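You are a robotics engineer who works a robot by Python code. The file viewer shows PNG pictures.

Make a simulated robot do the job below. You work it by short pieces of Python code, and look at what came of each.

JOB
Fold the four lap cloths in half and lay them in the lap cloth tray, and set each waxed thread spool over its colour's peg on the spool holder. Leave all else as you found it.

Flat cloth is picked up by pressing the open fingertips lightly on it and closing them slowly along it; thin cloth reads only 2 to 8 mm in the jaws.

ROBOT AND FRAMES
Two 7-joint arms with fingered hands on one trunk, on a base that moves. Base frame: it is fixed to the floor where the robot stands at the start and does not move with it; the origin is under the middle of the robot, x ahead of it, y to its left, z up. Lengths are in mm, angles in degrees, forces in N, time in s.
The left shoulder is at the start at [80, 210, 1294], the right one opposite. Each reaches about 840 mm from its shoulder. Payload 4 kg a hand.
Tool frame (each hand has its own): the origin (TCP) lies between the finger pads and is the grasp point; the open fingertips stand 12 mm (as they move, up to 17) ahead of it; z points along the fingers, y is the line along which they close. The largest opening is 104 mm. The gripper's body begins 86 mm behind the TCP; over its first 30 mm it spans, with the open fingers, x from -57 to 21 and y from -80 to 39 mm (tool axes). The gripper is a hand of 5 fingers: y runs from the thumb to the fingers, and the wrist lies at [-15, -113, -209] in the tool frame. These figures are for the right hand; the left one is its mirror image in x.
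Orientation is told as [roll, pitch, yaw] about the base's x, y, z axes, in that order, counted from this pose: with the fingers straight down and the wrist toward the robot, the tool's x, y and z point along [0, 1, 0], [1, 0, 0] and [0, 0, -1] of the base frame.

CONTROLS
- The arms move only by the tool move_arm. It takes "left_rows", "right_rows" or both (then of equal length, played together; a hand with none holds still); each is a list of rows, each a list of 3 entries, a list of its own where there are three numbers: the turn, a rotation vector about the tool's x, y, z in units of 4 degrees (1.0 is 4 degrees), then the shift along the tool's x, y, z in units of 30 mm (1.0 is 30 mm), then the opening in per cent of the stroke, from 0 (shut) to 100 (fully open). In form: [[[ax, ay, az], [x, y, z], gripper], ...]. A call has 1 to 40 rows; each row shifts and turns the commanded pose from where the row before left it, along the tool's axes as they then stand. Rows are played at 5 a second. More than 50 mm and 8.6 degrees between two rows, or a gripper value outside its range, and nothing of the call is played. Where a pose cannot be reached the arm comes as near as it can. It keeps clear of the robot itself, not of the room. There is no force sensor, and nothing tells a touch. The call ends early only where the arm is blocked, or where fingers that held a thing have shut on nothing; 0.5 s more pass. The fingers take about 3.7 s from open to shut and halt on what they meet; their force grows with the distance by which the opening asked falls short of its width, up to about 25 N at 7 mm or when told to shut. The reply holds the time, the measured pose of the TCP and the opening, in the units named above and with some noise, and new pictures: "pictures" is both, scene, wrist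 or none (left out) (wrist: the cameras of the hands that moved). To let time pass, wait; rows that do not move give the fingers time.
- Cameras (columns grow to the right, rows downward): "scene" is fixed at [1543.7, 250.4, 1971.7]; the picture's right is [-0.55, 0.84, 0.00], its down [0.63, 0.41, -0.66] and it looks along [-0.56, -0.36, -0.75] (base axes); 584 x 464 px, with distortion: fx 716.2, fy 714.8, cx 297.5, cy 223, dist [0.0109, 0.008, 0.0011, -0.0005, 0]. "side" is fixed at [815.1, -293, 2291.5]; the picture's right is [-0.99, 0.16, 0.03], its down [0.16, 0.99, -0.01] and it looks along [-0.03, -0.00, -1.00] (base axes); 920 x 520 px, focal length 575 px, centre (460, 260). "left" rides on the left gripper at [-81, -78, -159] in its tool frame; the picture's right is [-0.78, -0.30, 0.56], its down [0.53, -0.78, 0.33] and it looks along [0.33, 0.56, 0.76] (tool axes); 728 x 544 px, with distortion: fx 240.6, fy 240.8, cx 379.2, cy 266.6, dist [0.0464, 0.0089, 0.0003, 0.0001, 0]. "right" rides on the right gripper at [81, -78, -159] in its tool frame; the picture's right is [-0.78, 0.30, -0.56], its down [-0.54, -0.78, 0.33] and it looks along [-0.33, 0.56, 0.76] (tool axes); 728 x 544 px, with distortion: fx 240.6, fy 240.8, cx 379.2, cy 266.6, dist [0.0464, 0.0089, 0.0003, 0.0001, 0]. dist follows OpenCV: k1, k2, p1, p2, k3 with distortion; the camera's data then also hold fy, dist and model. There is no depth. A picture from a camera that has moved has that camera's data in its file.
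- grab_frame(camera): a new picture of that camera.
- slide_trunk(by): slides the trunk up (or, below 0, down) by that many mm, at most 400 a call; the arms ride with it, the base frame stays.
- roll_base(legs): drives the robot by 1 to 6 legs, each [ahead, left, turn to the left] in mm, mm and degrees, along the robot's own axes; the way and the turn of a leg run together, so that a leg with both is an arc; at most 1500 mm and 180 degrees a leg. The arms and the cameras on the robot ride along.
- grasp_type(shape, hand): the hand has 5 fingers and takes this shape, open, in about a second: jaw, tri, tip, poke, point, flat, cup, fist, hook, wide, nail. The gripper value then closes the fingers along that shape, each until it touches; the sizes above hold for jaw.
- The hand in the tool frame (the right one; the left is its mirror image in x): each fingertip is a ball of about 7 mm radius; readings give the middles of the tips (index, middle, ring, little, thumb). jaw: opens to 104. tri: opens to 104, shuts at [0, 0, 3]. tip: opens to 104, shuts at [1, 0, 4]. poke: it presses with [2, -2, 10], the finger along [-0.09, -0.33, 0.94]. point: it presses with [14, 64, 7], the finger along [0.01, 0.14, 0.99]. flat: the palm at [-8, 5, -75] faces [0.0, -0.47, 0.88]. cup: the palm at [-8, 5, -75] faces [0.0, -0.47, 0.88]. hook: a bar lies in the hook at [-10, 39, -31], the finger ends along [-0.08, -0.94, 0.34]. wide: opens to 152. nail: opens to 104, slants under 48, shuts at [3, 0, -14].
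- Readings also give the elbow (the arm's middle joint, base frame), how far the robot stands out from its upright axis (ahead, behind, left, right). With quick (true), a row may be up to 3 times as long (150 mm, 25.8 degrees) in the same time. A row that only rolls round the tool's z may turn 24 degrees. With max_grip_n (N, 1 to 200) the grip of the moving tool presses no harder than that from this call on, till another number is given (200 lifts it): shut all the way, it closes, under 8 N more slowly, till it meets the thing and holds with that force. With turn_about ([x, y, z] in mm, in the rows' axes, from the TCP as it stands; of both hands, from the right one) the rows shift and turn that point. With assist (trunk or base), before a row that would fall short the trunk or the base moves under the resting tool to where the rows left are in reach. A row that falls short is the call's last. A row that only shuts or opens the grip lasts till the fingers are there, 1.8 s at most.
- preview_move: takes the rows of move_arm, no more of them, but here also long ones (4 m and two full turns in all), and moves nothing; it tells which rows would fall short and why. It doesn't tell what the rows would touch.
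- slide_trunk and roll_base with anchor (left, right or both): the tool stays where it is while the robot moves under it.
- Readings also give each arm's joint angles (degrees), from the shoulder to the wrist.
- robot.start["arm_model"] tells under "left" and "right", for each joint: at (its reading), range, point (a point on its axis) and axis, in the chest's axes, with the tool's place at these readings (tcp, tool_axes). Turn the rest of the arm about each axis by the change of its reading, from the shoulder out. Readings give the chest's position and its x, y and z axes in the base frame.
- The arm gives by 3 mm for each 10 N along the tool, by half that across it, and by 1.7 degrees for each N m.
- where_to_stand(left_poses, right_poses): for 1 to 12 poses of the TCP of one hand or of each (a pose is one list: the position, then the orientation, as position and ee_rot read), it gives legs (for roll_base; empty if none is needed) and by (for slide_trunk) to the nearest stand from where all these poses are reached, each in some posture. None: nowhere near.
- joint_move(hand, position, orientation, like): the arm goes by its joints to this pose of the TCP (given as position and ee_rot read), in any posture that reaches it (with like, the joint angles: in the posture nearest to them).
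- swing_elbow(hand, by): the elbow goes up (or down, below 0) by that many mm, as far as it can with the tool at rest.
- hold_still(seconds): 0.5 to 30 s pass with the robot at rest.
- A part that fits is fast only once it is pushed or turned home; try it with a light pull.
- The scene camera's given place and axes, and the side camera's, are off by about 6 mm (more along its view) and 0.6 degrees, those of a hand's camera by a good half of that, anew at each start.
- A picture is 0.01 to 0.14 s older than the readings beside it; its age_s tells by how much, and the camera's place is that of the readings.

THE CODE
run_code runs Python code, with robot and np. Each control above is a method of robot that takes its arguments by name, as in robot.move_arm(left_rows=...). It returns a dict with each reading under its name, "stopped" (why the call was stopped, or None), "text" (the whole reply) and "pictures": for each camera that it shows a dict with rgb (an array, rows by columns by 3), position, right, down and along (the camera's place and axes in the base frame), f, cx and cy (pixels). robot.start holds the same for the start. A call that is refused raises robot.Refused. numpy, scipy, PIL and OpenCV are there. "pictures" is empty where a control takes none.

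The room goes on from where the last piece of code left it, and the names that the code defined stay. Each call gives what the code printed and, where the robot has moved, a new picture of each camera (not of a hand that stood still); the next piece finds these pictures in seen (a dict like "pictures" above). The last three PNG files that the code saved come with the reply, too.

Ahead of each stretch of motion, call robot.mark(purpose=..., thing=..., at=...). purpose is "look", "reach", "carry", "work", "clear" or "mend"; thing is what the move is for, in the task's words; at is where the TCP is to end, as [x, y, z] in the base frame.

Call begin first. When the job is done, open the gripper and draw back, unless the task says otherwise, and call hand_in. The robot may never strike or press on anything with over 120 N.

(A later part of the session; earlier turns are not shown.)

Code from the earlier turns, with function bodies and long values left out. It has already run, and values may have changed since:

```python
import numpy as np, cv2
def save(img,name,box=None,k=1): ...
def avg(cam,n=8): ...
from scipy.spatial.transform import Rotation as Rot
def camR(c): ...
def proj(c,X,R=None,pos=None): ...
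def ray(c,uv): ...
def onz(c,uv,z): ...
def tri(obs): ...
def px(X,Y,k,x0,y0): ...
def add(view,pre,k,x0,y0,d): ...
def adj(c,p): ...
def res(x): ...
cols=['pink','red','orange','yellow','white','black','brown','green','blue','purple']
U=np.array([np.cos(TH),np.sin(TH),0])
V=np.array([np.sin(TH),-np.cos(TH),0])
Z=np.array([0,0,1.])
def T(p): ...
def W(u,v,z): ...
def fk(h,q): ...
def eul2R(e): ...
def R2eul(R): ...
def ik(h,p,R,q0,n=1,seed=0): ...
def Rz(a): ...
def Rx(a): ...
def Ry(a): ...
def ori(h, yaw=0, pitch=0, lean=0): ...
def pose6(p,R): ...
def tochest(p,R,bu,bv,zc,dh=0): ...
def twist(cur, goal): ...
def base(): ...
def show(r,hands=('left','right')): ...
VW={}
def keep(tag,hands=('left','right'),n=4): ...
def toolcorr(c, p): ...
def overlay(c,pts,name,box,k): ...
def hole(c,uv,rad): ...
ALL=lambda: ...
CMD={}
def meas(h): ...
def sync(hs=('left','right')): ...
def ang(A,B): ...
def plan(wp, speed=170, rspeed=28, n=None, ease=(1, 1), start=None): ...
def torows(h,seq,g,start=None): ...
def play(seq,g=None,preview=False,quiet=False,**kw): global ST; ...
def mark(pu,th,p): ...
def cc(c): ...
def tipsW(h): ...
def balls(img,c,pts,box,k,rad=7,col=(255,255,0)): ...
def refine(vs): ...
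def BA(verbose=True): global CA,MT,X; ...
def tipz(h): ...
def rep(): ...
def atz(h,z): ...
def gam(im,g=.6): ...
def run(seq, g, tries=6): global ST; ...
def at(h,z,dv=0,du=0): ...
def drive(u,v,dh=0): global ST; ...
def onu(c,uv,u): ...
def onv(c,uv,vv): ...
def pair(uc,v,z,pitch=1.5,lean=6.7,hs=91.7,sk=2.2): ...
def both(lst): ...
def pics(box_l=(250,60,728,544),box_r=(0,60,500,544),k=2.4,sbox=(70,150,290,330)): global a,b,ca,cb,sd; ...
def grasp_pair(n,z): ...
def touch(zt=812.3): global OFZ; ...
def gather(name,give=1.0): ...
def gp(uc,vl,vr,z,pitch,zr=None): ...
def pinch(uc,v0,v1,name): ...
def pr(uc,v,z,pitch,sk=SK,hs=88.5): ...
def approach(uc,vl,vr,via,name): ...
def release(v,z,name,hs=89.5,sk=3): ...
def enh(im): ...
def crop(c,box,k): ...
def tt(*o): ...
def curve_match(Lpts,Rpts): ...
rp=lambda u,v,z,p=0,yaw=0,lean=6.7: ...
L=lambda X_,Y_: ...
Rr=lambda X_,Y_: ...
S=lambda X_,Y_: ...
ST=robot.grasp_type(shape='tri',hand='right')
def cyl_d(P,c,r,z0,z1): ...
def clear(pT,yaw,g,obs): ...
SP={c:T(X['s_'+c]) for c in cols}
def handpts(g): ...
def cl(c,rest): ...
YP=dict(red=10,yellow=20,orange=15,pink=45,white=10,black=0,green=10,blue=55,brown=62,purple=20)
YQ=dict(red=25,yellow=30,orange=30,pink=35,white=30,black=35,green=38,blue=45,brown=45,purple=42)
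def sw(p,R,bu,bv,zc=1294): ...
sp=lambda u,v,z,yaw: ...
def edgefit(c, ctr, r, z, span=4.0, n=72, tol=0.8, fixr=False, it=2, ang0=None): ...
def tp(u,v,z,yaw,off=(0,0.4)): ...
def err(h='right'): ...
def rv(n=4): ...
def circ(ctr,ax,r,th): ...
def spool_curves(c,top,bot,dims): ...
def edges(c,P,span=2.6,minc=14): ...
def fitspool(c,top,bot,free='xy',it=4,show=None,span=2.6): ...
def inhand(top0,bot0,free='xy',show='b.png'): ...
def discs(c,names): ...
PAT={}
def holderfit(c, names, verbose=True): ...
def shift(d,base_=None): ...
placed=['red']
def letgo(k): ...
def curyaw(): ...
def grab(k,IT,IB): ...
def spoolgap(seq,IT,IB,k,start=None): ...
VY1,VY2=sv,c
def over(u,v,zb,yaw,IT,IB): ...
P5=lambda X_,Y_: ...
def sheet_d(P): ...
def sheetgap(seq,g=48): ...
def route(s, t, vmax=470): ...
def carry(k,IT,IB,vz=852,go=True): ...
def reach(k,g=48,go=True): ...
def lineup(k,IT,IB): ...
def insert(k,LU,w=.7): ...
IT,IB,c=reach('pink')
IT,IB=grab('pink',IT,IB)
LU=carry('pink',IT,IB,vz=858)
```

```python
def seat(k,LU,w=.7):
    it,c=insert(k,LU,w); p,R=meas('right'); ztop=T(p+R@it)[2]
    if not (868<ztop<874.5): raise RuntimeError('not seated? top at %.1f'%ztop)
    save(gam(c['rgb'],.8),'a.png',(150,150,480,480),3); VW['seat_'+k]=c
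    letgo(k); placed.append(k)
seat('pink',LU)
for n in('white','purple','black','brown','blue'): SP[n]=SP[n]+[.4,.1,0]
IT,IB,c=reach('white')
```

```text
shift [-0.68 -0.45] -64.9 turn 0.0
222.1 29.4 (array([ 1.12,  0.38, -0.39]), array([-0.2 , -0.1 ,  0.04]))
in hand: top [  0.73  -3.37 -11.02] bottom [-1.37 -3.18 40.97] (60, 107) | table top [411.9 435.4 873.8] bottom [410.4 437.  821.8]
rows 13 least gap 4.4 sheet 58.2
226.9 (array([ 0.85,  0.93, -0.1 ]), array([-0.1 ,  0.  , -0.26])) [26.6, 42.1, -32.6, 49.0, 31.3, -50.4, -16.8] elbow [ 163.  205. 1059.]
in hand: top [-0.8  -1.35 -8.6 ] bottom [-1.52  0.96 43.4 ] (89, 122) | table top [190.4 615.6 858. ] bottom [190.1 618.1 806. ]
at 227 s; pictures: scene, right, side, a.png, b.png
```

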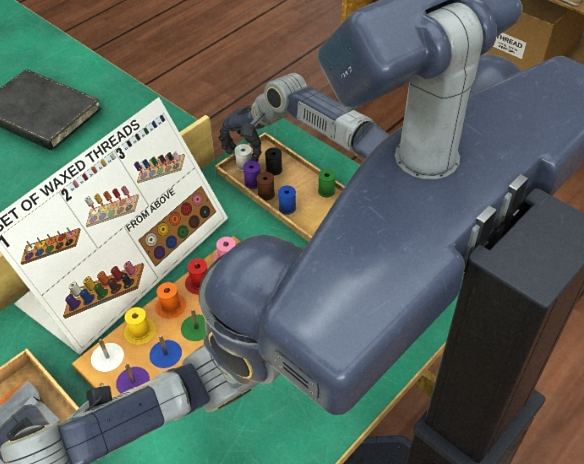

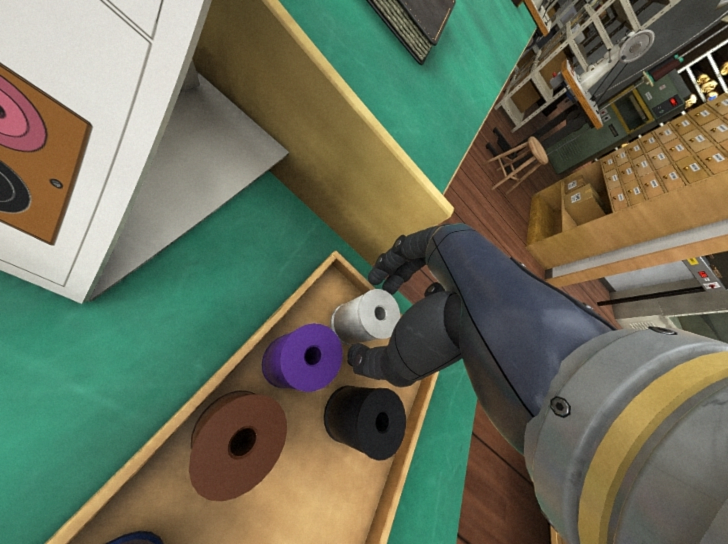

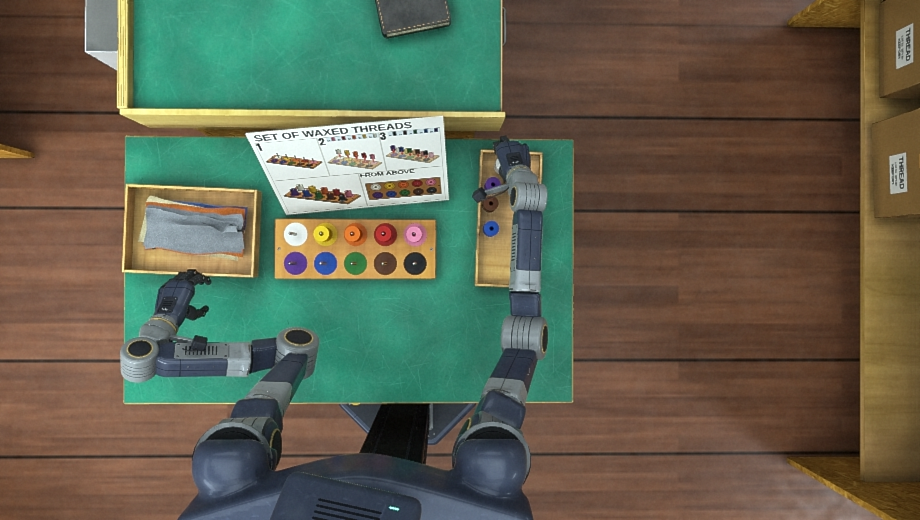

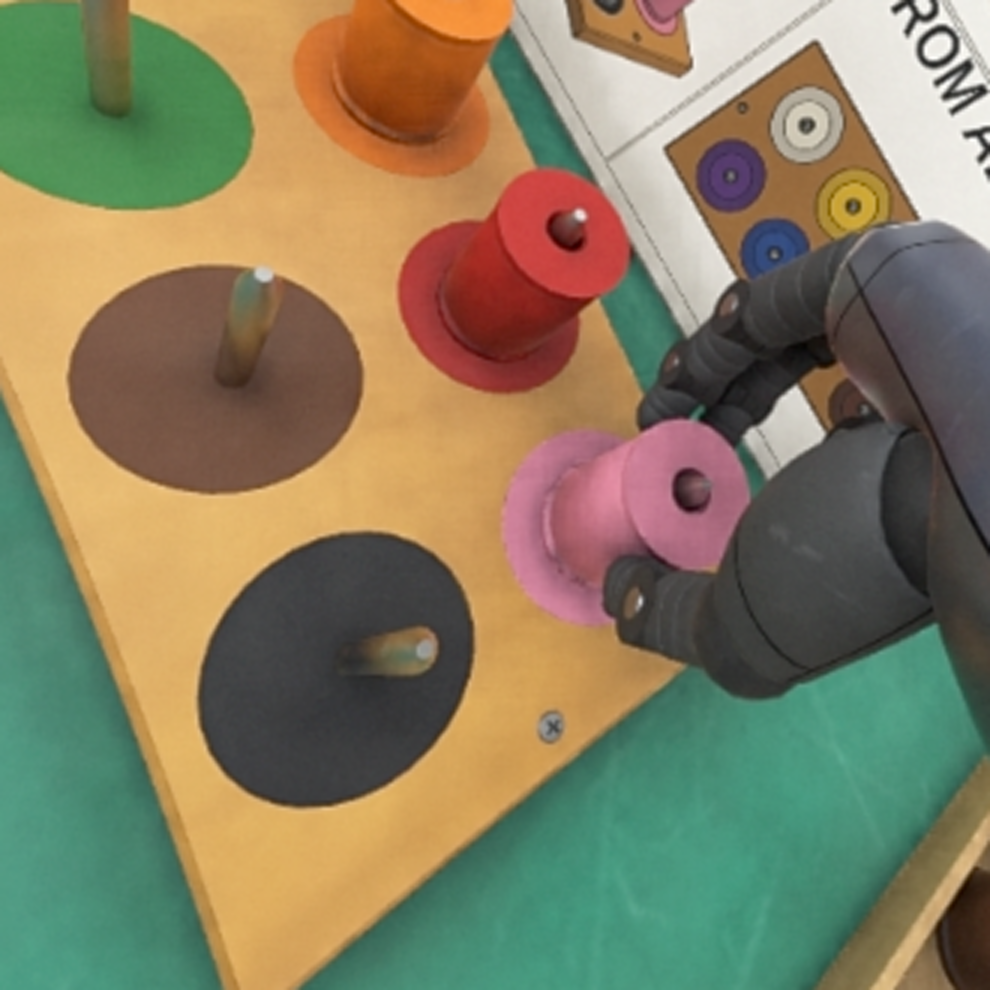

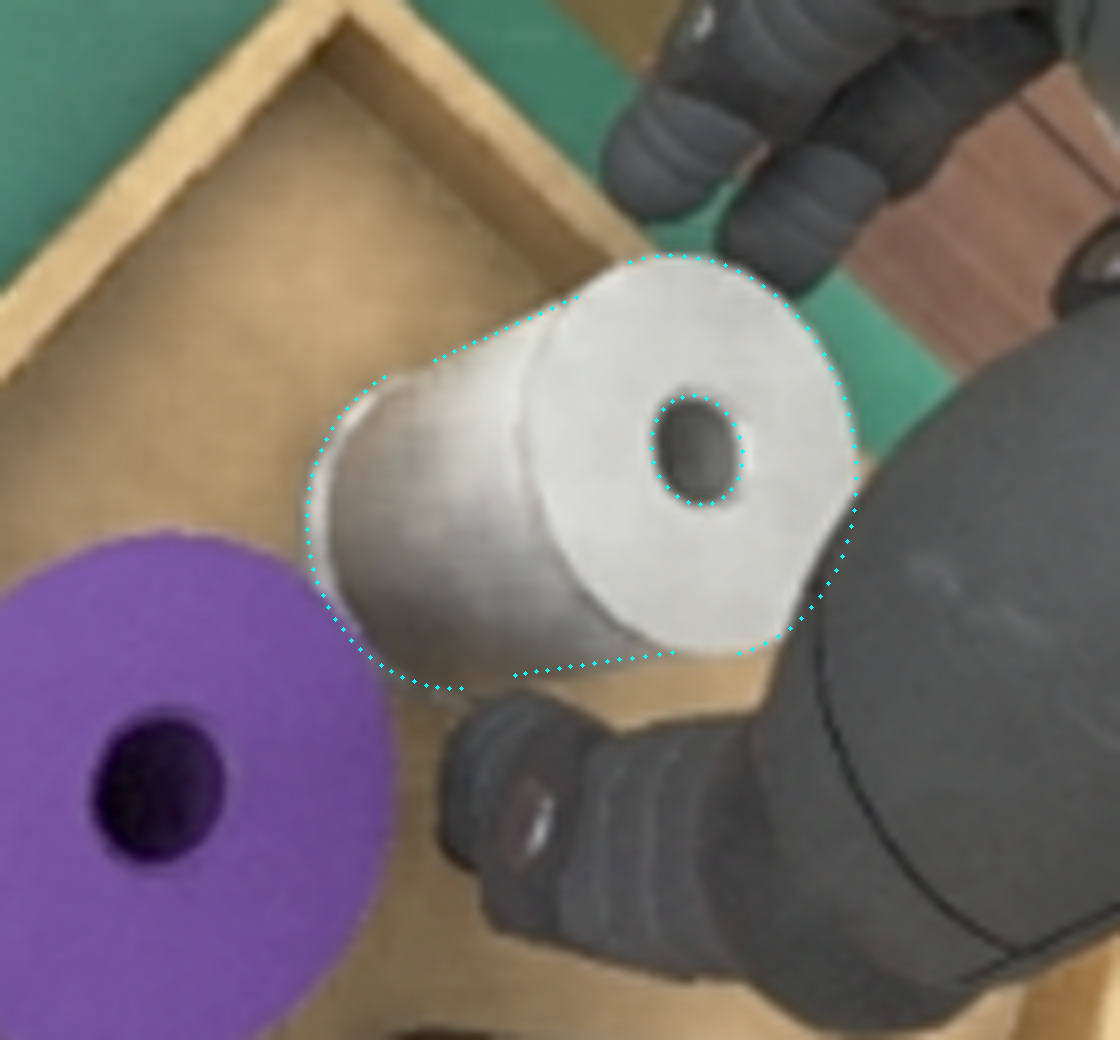

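```python
IT,IB=grab('white',IT,IB)
if np.linalg.norm((IB-IT)[:2])>1.5: IB=IT+np.array([0,0,52.])
LU=carry('white',IT,IB,vz=860); VWh=LU[4]
```

```text
in hand: top [-0.94  0.79 -8.7 ] bottom [-1.05  2.04 43.36] (93, 109) | table top [190.5 617.1 858.2] bottom [190.6 618.4 806.1]
  opening 30.6 foot [-0.33 -0.35 43.36]
rows 20 gaps (np.float64(6.5), np.float64(71.5)) sheet 65.3
234.4 31.0 (array([ 1.49,  0.05, -0.56]), array([-0.2 , -0.  ,  0.14])) [-31.7, 52.1, -47.1, 53.9, 11.0, -65.3, 42.7] elbow [ 365.  243. 1099.]
in hand: top [-1.44  0.53 -8.7 ] bottom [-1.03  0.07 43.38] (64, 99) | table top [715.9 438.8 936. ] bottom [716.1 438.4 883.9]
  holder [ 0.71  0.19 -0.42] [-0.01 -0.14  0.05] inliers 301 340
  peg tip [716.26 437.58 877.94] foot as gripped [716.53 437.68 883.94] as seen [716.13 438.39 883.92] top moved [-0.5  -0.26  0.  ]
at 234 s; pictures: scene, right, side, b.png
```

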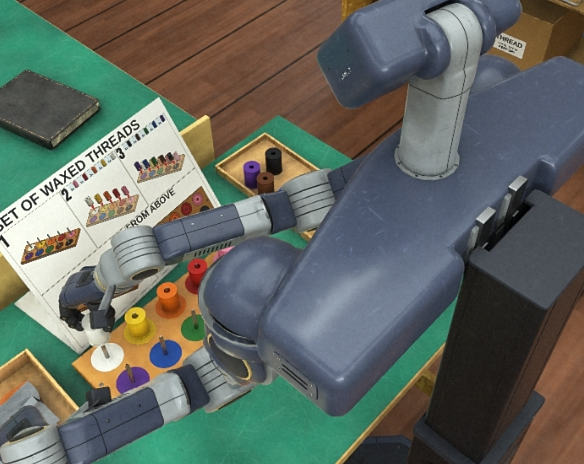

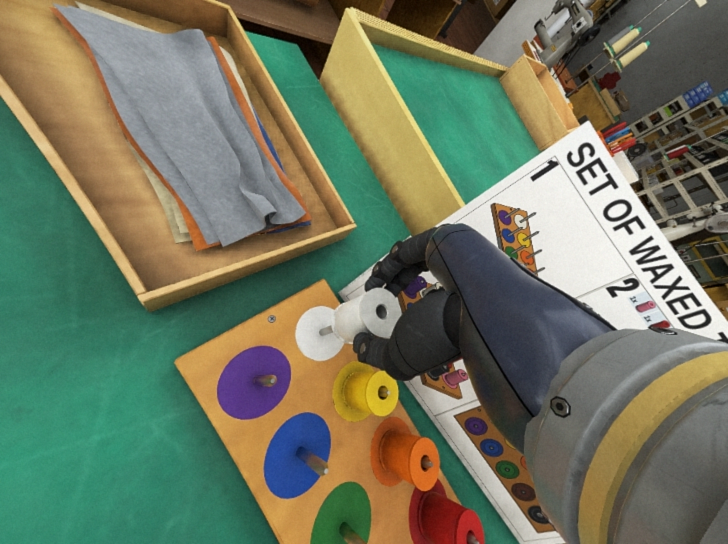

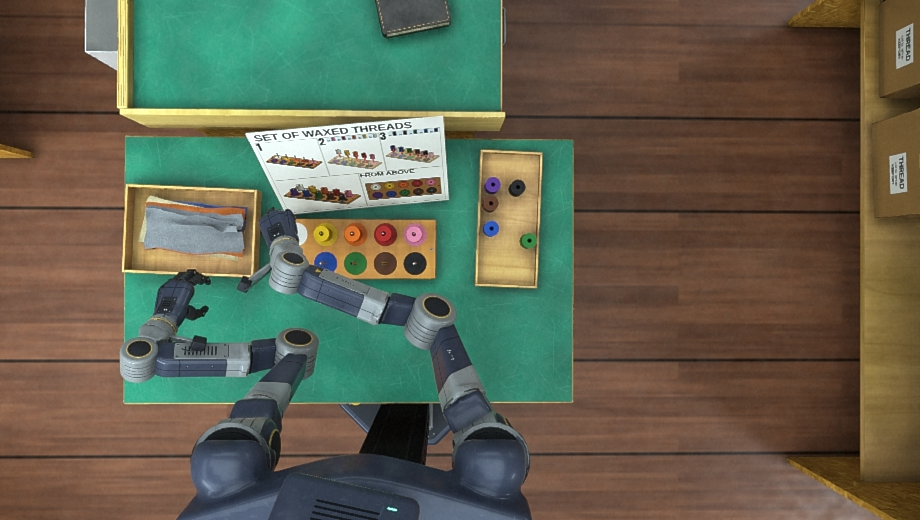

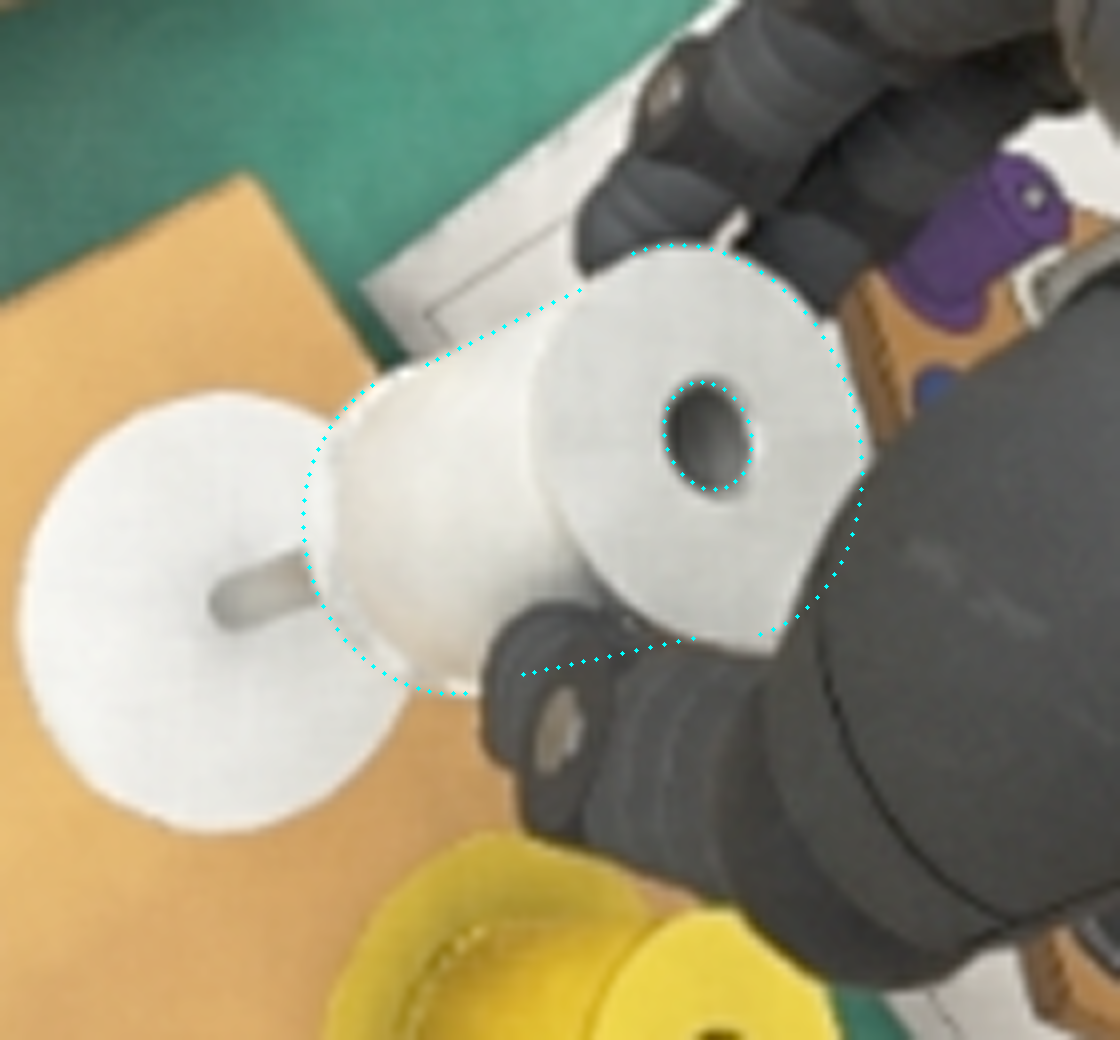

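```python
def seat(k,LU,w=.7):
    it,c=insert(k,LU,w); p,R=meas('right'); ztop=T(p+R@it)[2]
    save(gam(c['rgb'],.8),'a.png',(150,150,480,480),3); VW['seat_'+k]=c
    if not (866<ztop<876): raise RuntimeError('not seated? top at %.1f'%ztop)
    letgo(k); placed.append(k)
seat('white',LU)
YP['black']=5
IT,IB,c=reach('black')
```

```text
shift [ 0.46 -0.59] -63.9 turn 0.0
236.6 30.4 (array([ 1.13,  0.01, -0.87]), array([-0.2 ,  0.1 ,  0.14]))
in hand: top [-0.03 -0.29 -9.84] bottom [-3.04  0.01 42.27] (55, 108) | table top [716.8 436.8 872.9] bottom [714.5 438.7 820.8]
rows 20 least gap 4.4 sheet 42.6
243.2 (array([ 0.8, -0.1,  0.1]), array([-0.  , -0.2 , -0.16])) [37.3, 31.2, -33.3, 65.6, 25.4, -56.3, -15.2] elbow [ 163.  146. 1028.]
in hand: top [-0.54  0.06 -8.4 ] bottom [-0.55  0.33 43.6 ] (107, 119) | table top [153.3 557.3 858. ] bottom [153.1 557.6 806. ]
at 243 s; pictures: scene, right, side, a.png, b.png
```

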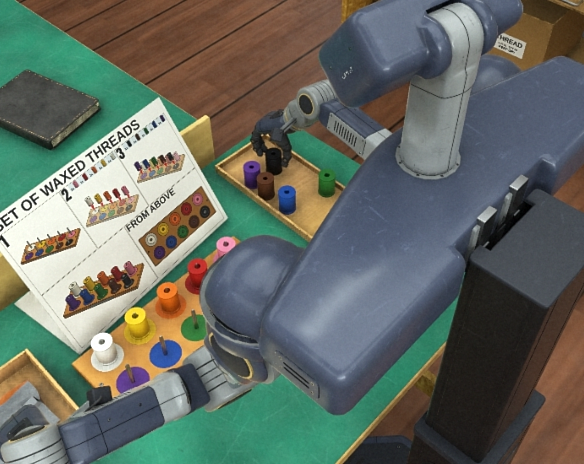

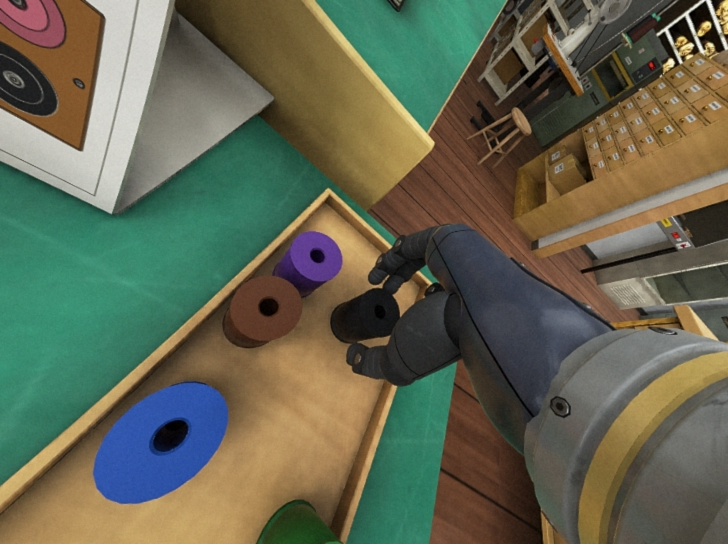

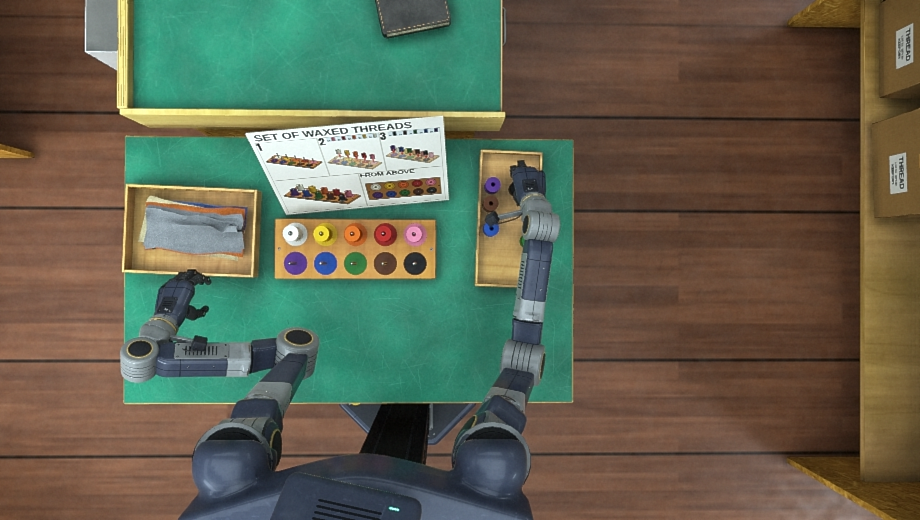

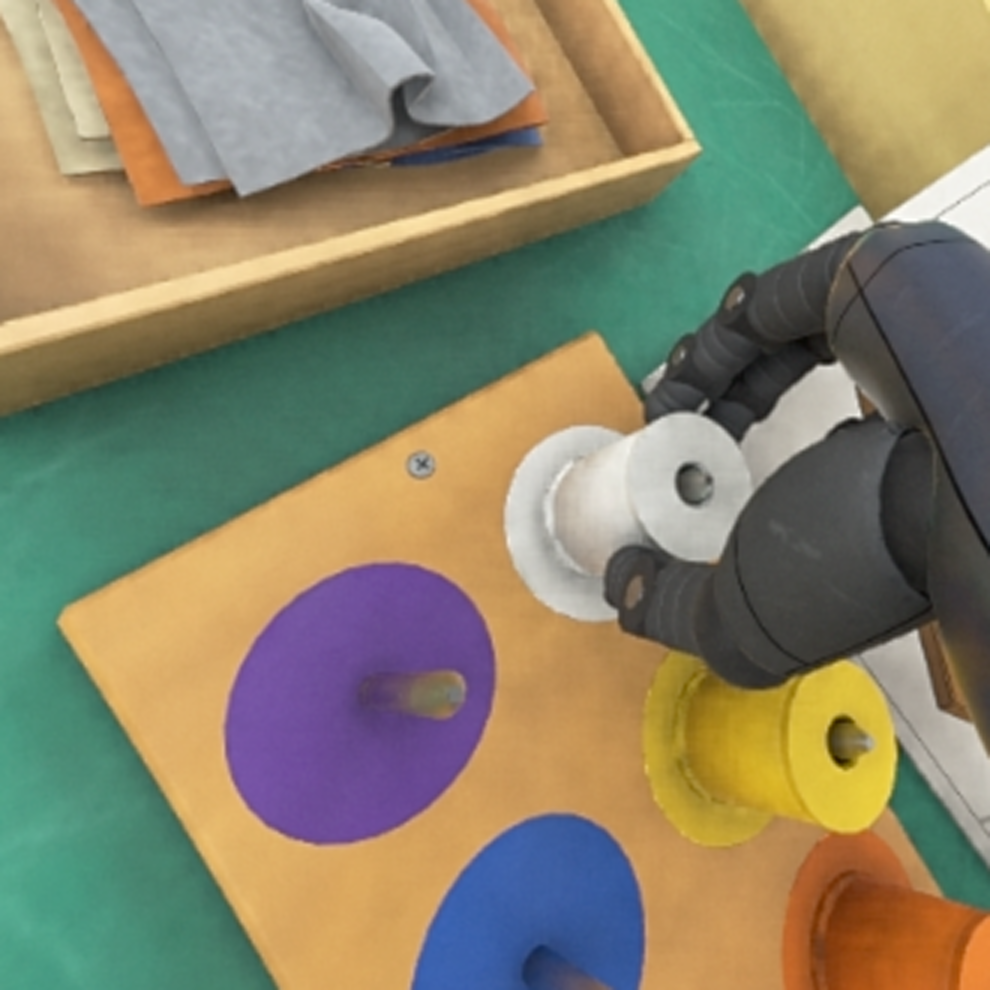

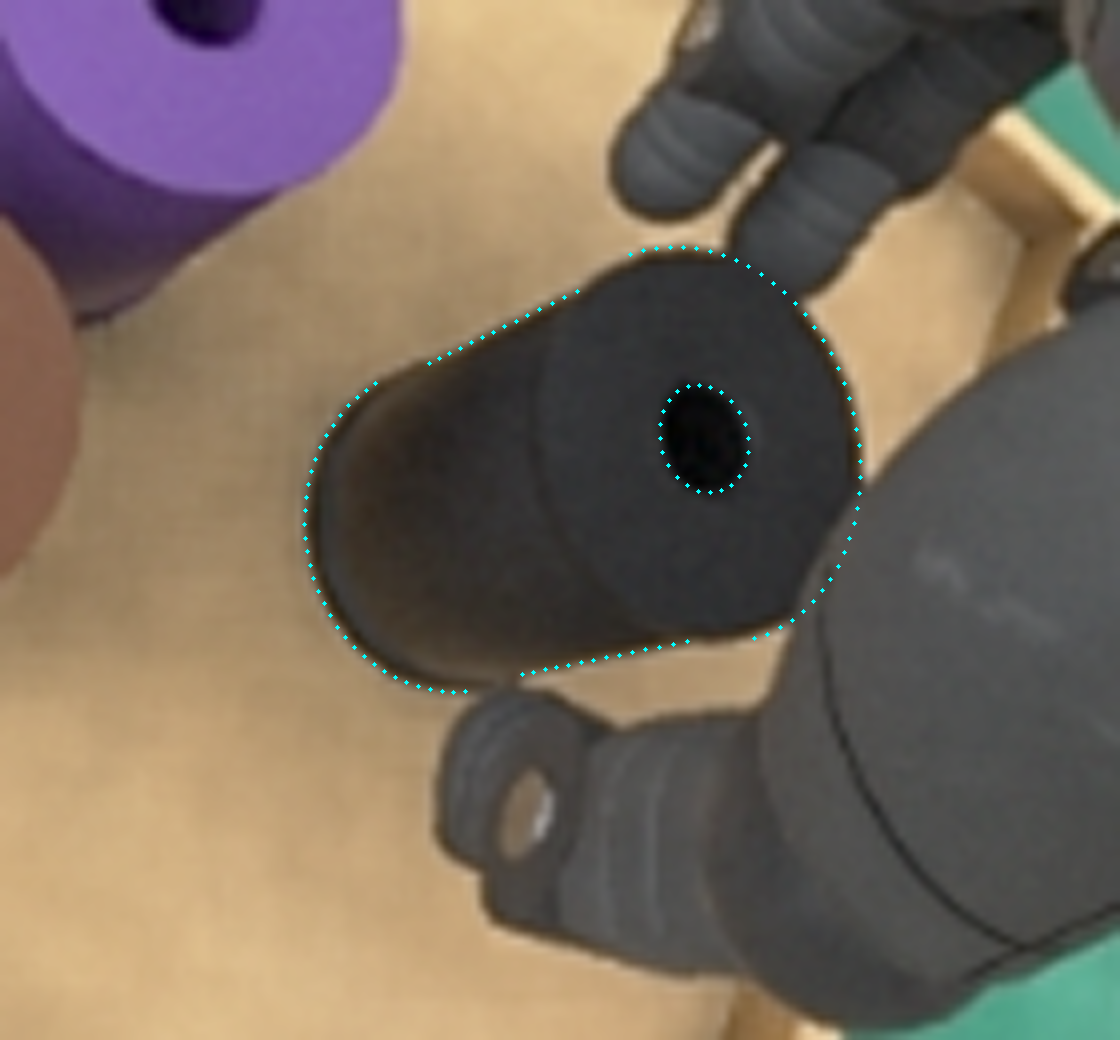

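```python
ITk,IBk=IT,IB
save(gam(VWh['rgb'],.9),'a.png',(40,0,340,270),4.5)
save(gam(VW['seat_white']['rgb'],.9),'b.png',(60,0,360,240),4.5)
save(gam(VY2['rgb'],.9),'c.png',(60,0,340,180),5)
```

```text
at 243 s; pictures: a.png, b.png, c.png
```

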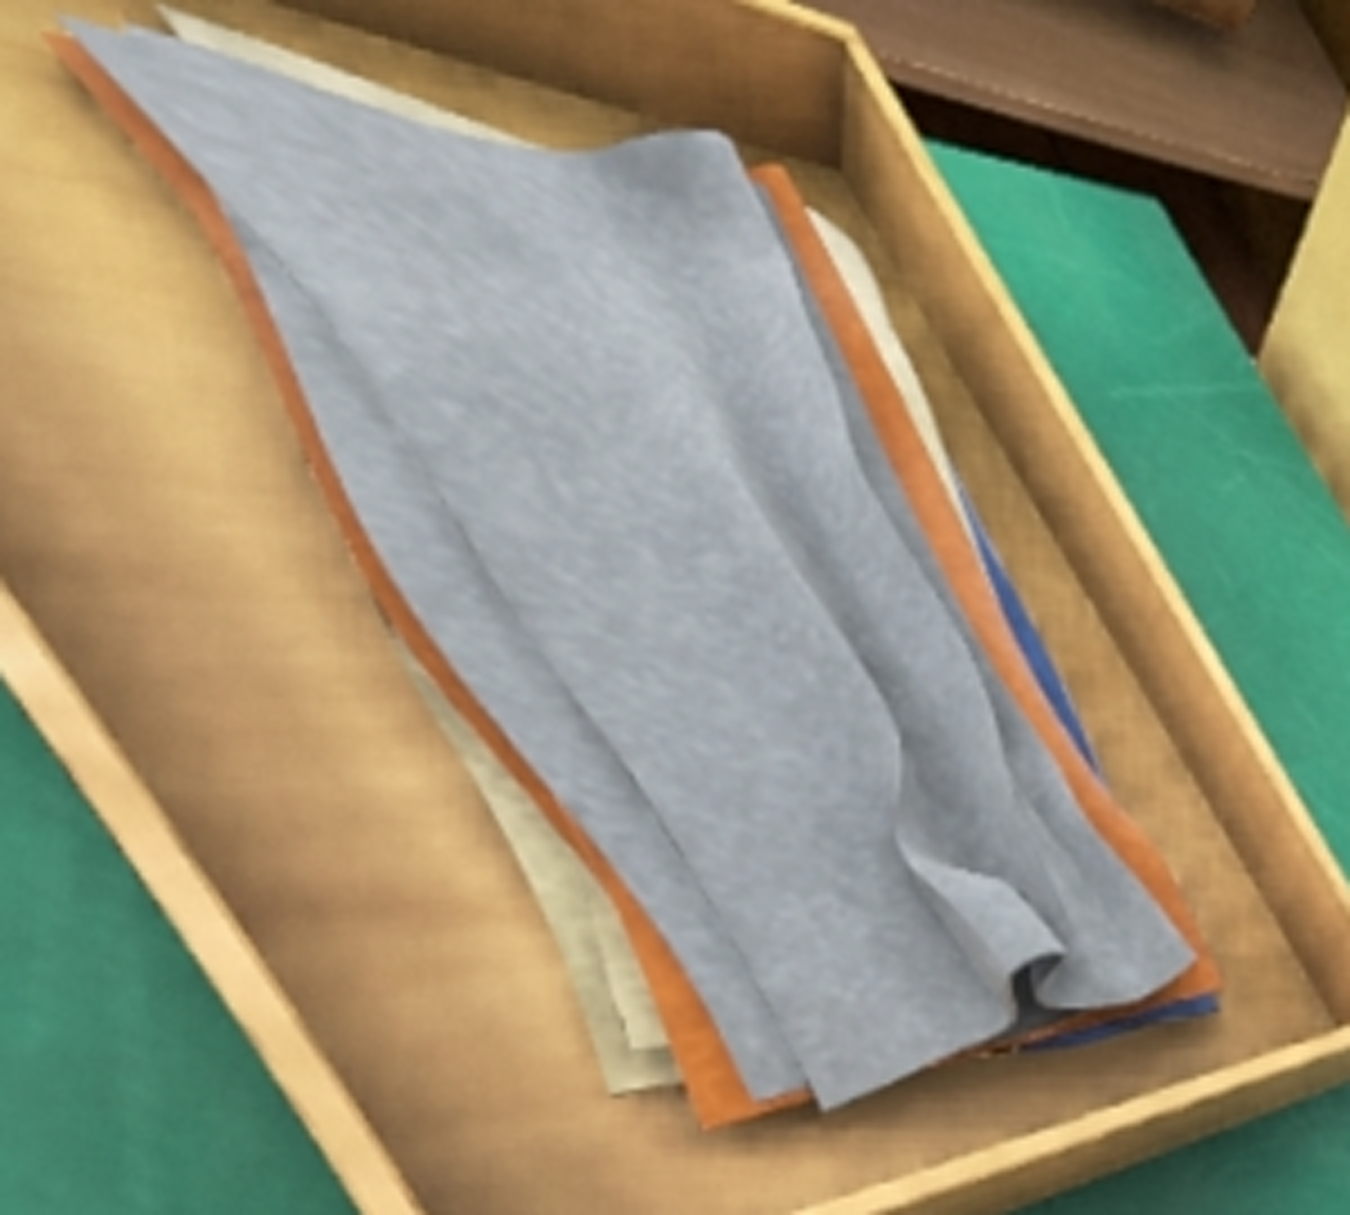

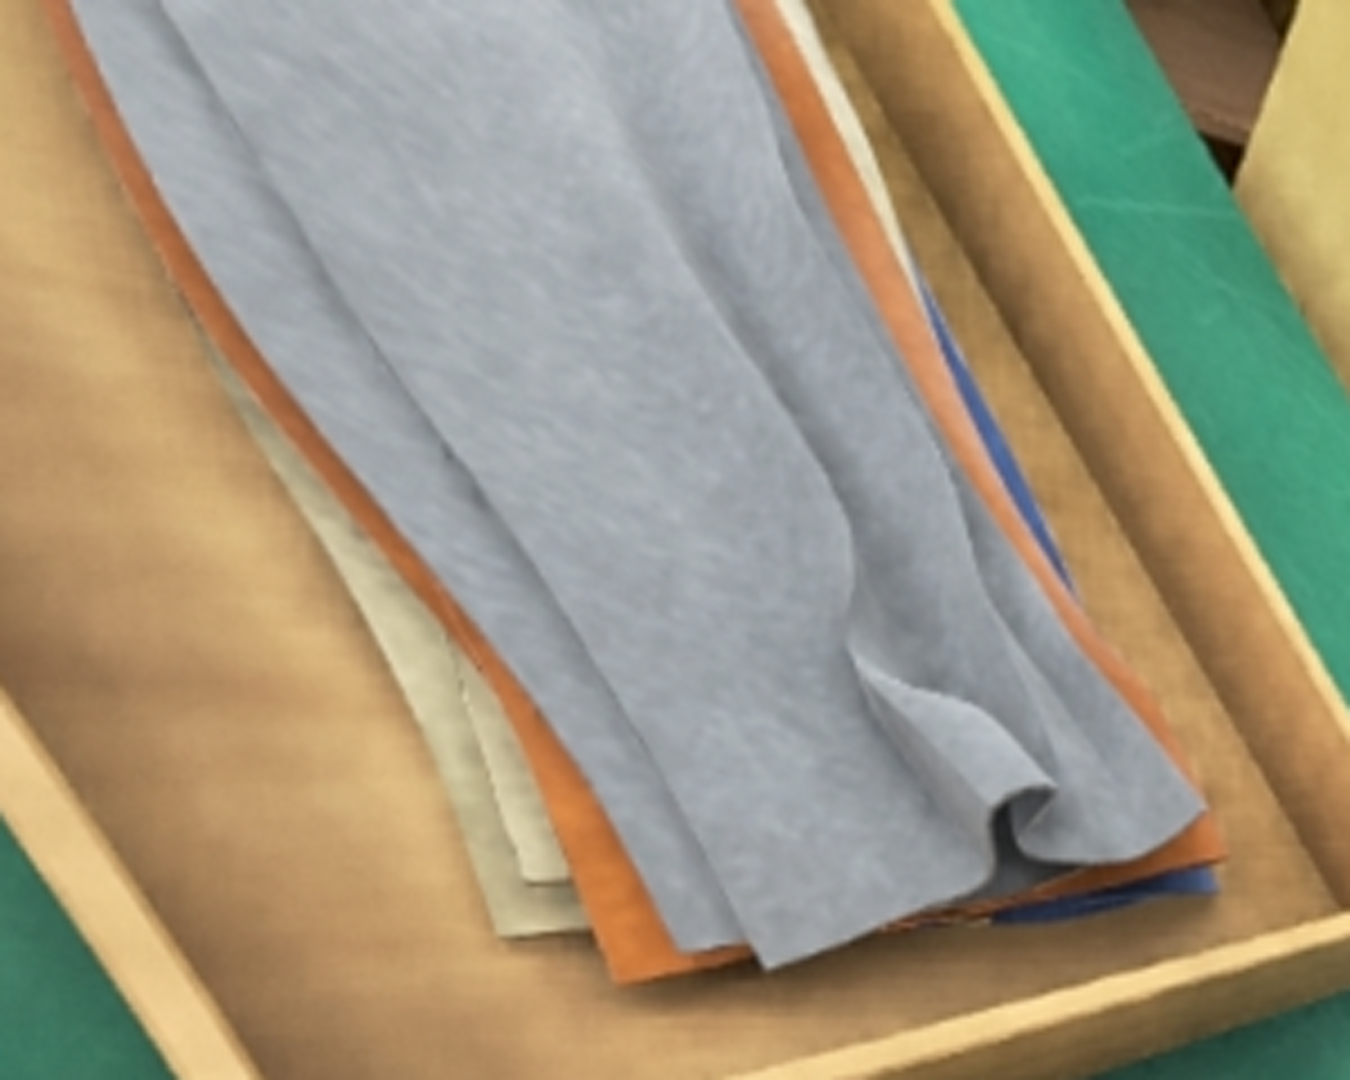

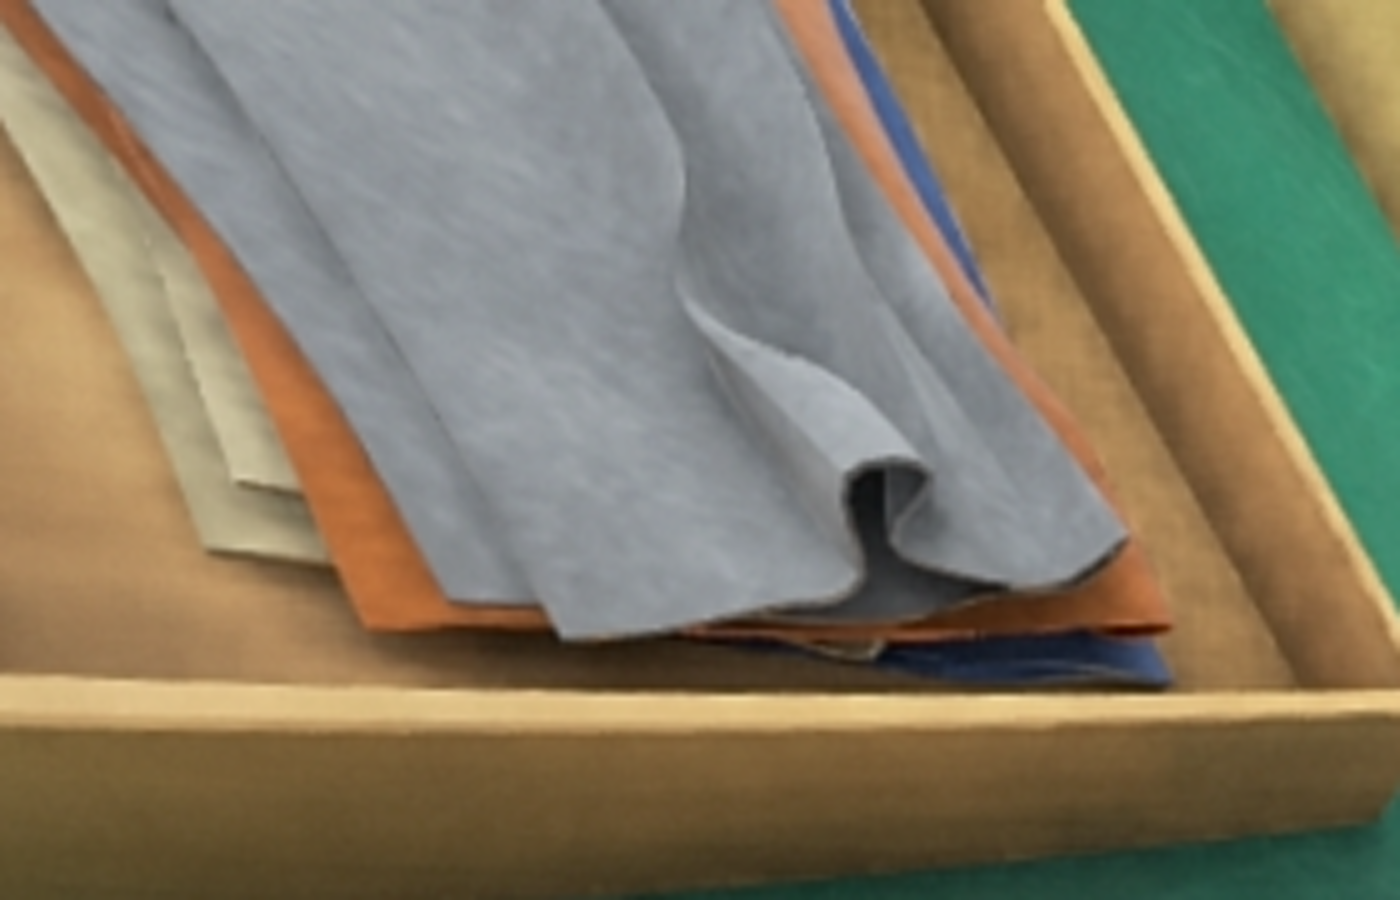

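```python
YQ['black']=38
IT,IB=grab('black',ITk,IBk); LU=carry('black',IT,IB,vz=860)
```

```text
in hand: top [-0.26  0.13 -8.4 ] bottom [-0.39  0.37 43.6 ] (92, 106) | table top [153.6 557.3 858.1] bottom [153.3 557.6 806.1]
  opening 30.5 foot [-0.2  0.1 43.6]
rows 12 gaps (np.float64(6.5), np.float64(74.0)) sheet 97.1
248.1 30.1 (array([ 1.93, -0.08, -0.1 ]), array([-0.1 ,  0.1 ,  0.14])) [31.0, 2.0, -48.9, 113.5, 13.4, -79.4, -17.8] elbow [246.  31. 993.]
in hand: top [ 0.53 -0.89 -8.4 ] bottom [ 0.13 -0.54 43.6 ] (78, 93) | table top [412.7 362.1 936.4] bottom [412.7 362.7 884.4]
  holder [ 0.43 -0.06 -0.97] [-0.03 -0.    0.03] inliers 473 518
  peg tip [411.9  363.44 876.99] foot as gripped [412.83 363.39 884.4 ] as seen [412.7  362.68 884.4 ] top moved [ 0.79 -1.02 -0.  ]
at 248 s; pictures: scene, right, side, b.png
```

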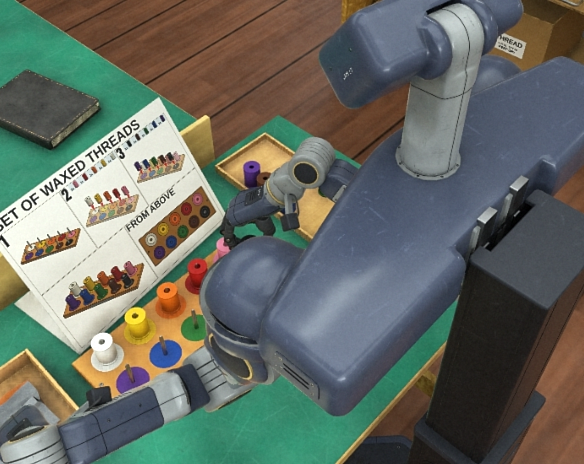

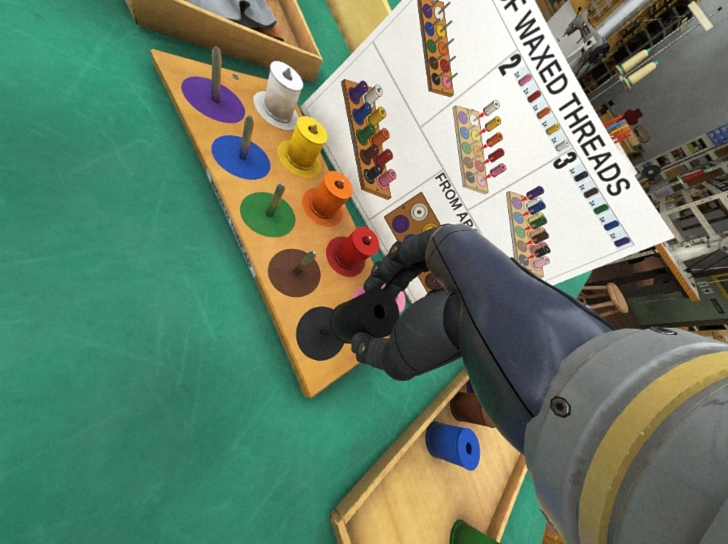

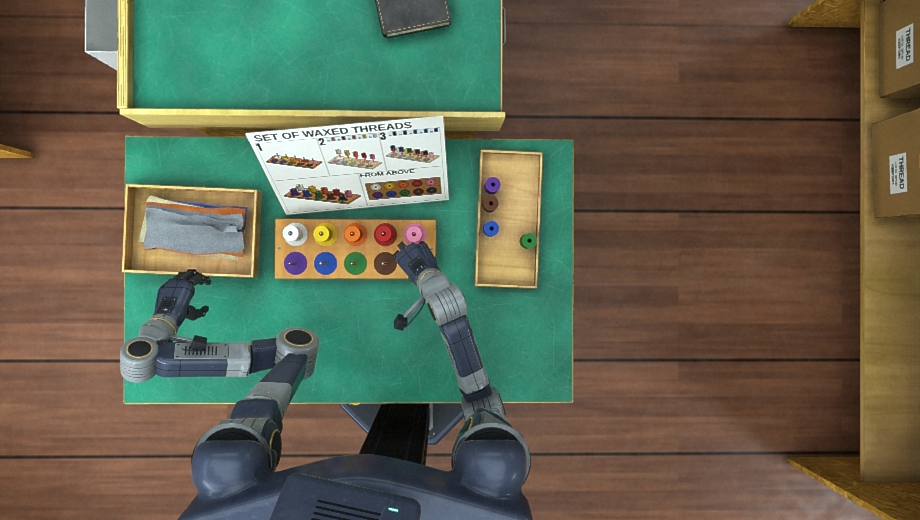

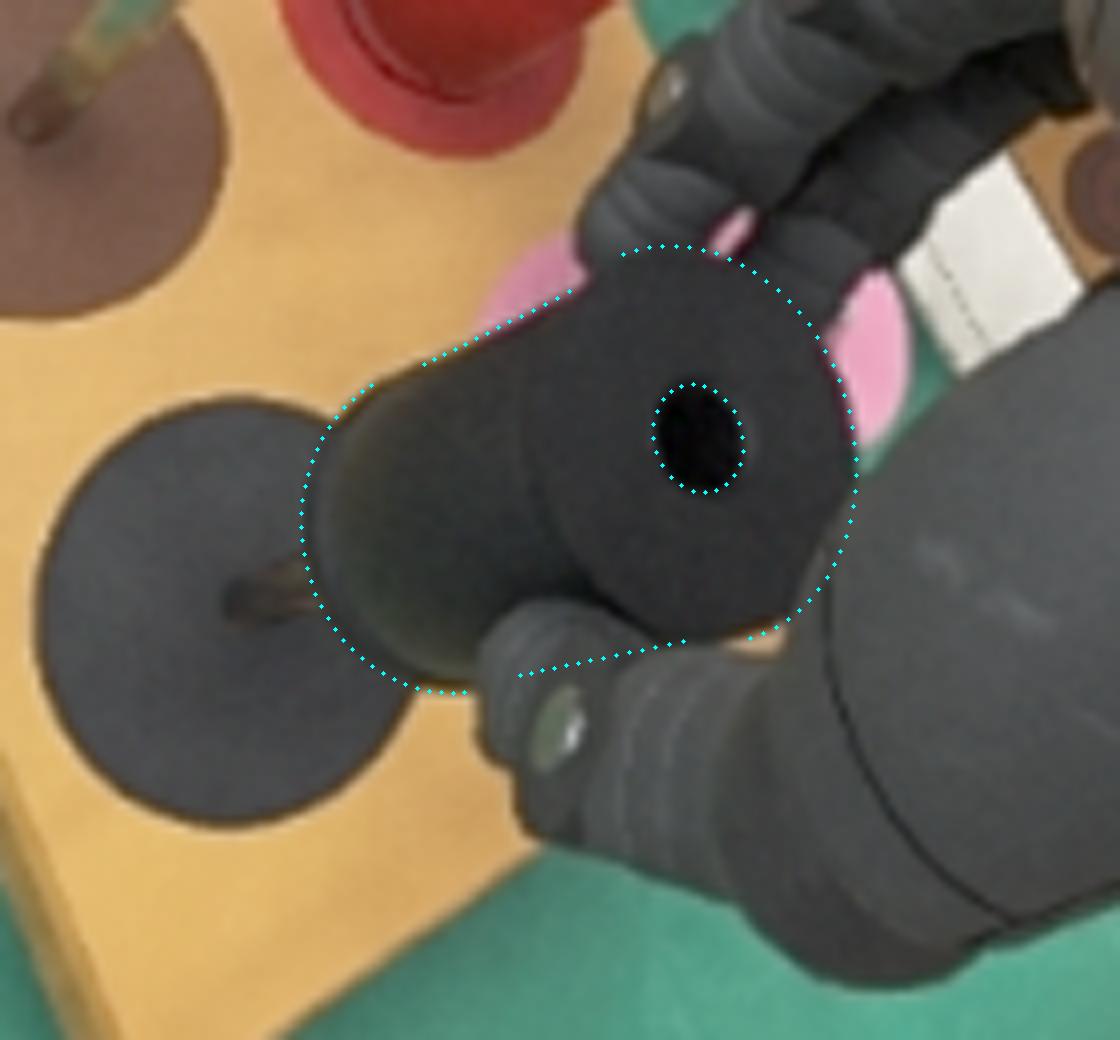

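```python
seat('black',LU,.4)
YP['green']=25
IT,IB,c=reach('green')
```

```text
shift [-0.3   0.31] -65.3 turn 0.0
250.3 29.3 (array([ 0.67, -0.03, -0.49]), array([-0.1 ,  0.1 ,  0.14]))
in hand: top [-0.94  0.26 -5.68] bottom [-1.52  5.01 46.3 ] (43, 58) | table top [410.7 364.3 868. ] bottom [413.3 368.4 816. ]
rows 13 least gap 4.6 sheet 132.9
255.7 (array([ 0.97, -0.52,  0.4 ]), array([-0.1 ,  0.  , -0.06])) [56.0, 14.5, -27.0, 84.8, 36.9, -75.9, -55.8] elbow [204.  65. 999.]
in hand: top [-0.74 -0.59 -8.1 ] bottom [-0.91 -0.59 43.9 ] (105, 122) | table top [124.  422.5 858. ] bottom [123.9 422.6 806. ]
at 256 s; pictures: scene, right, side, a.png, b.png
```

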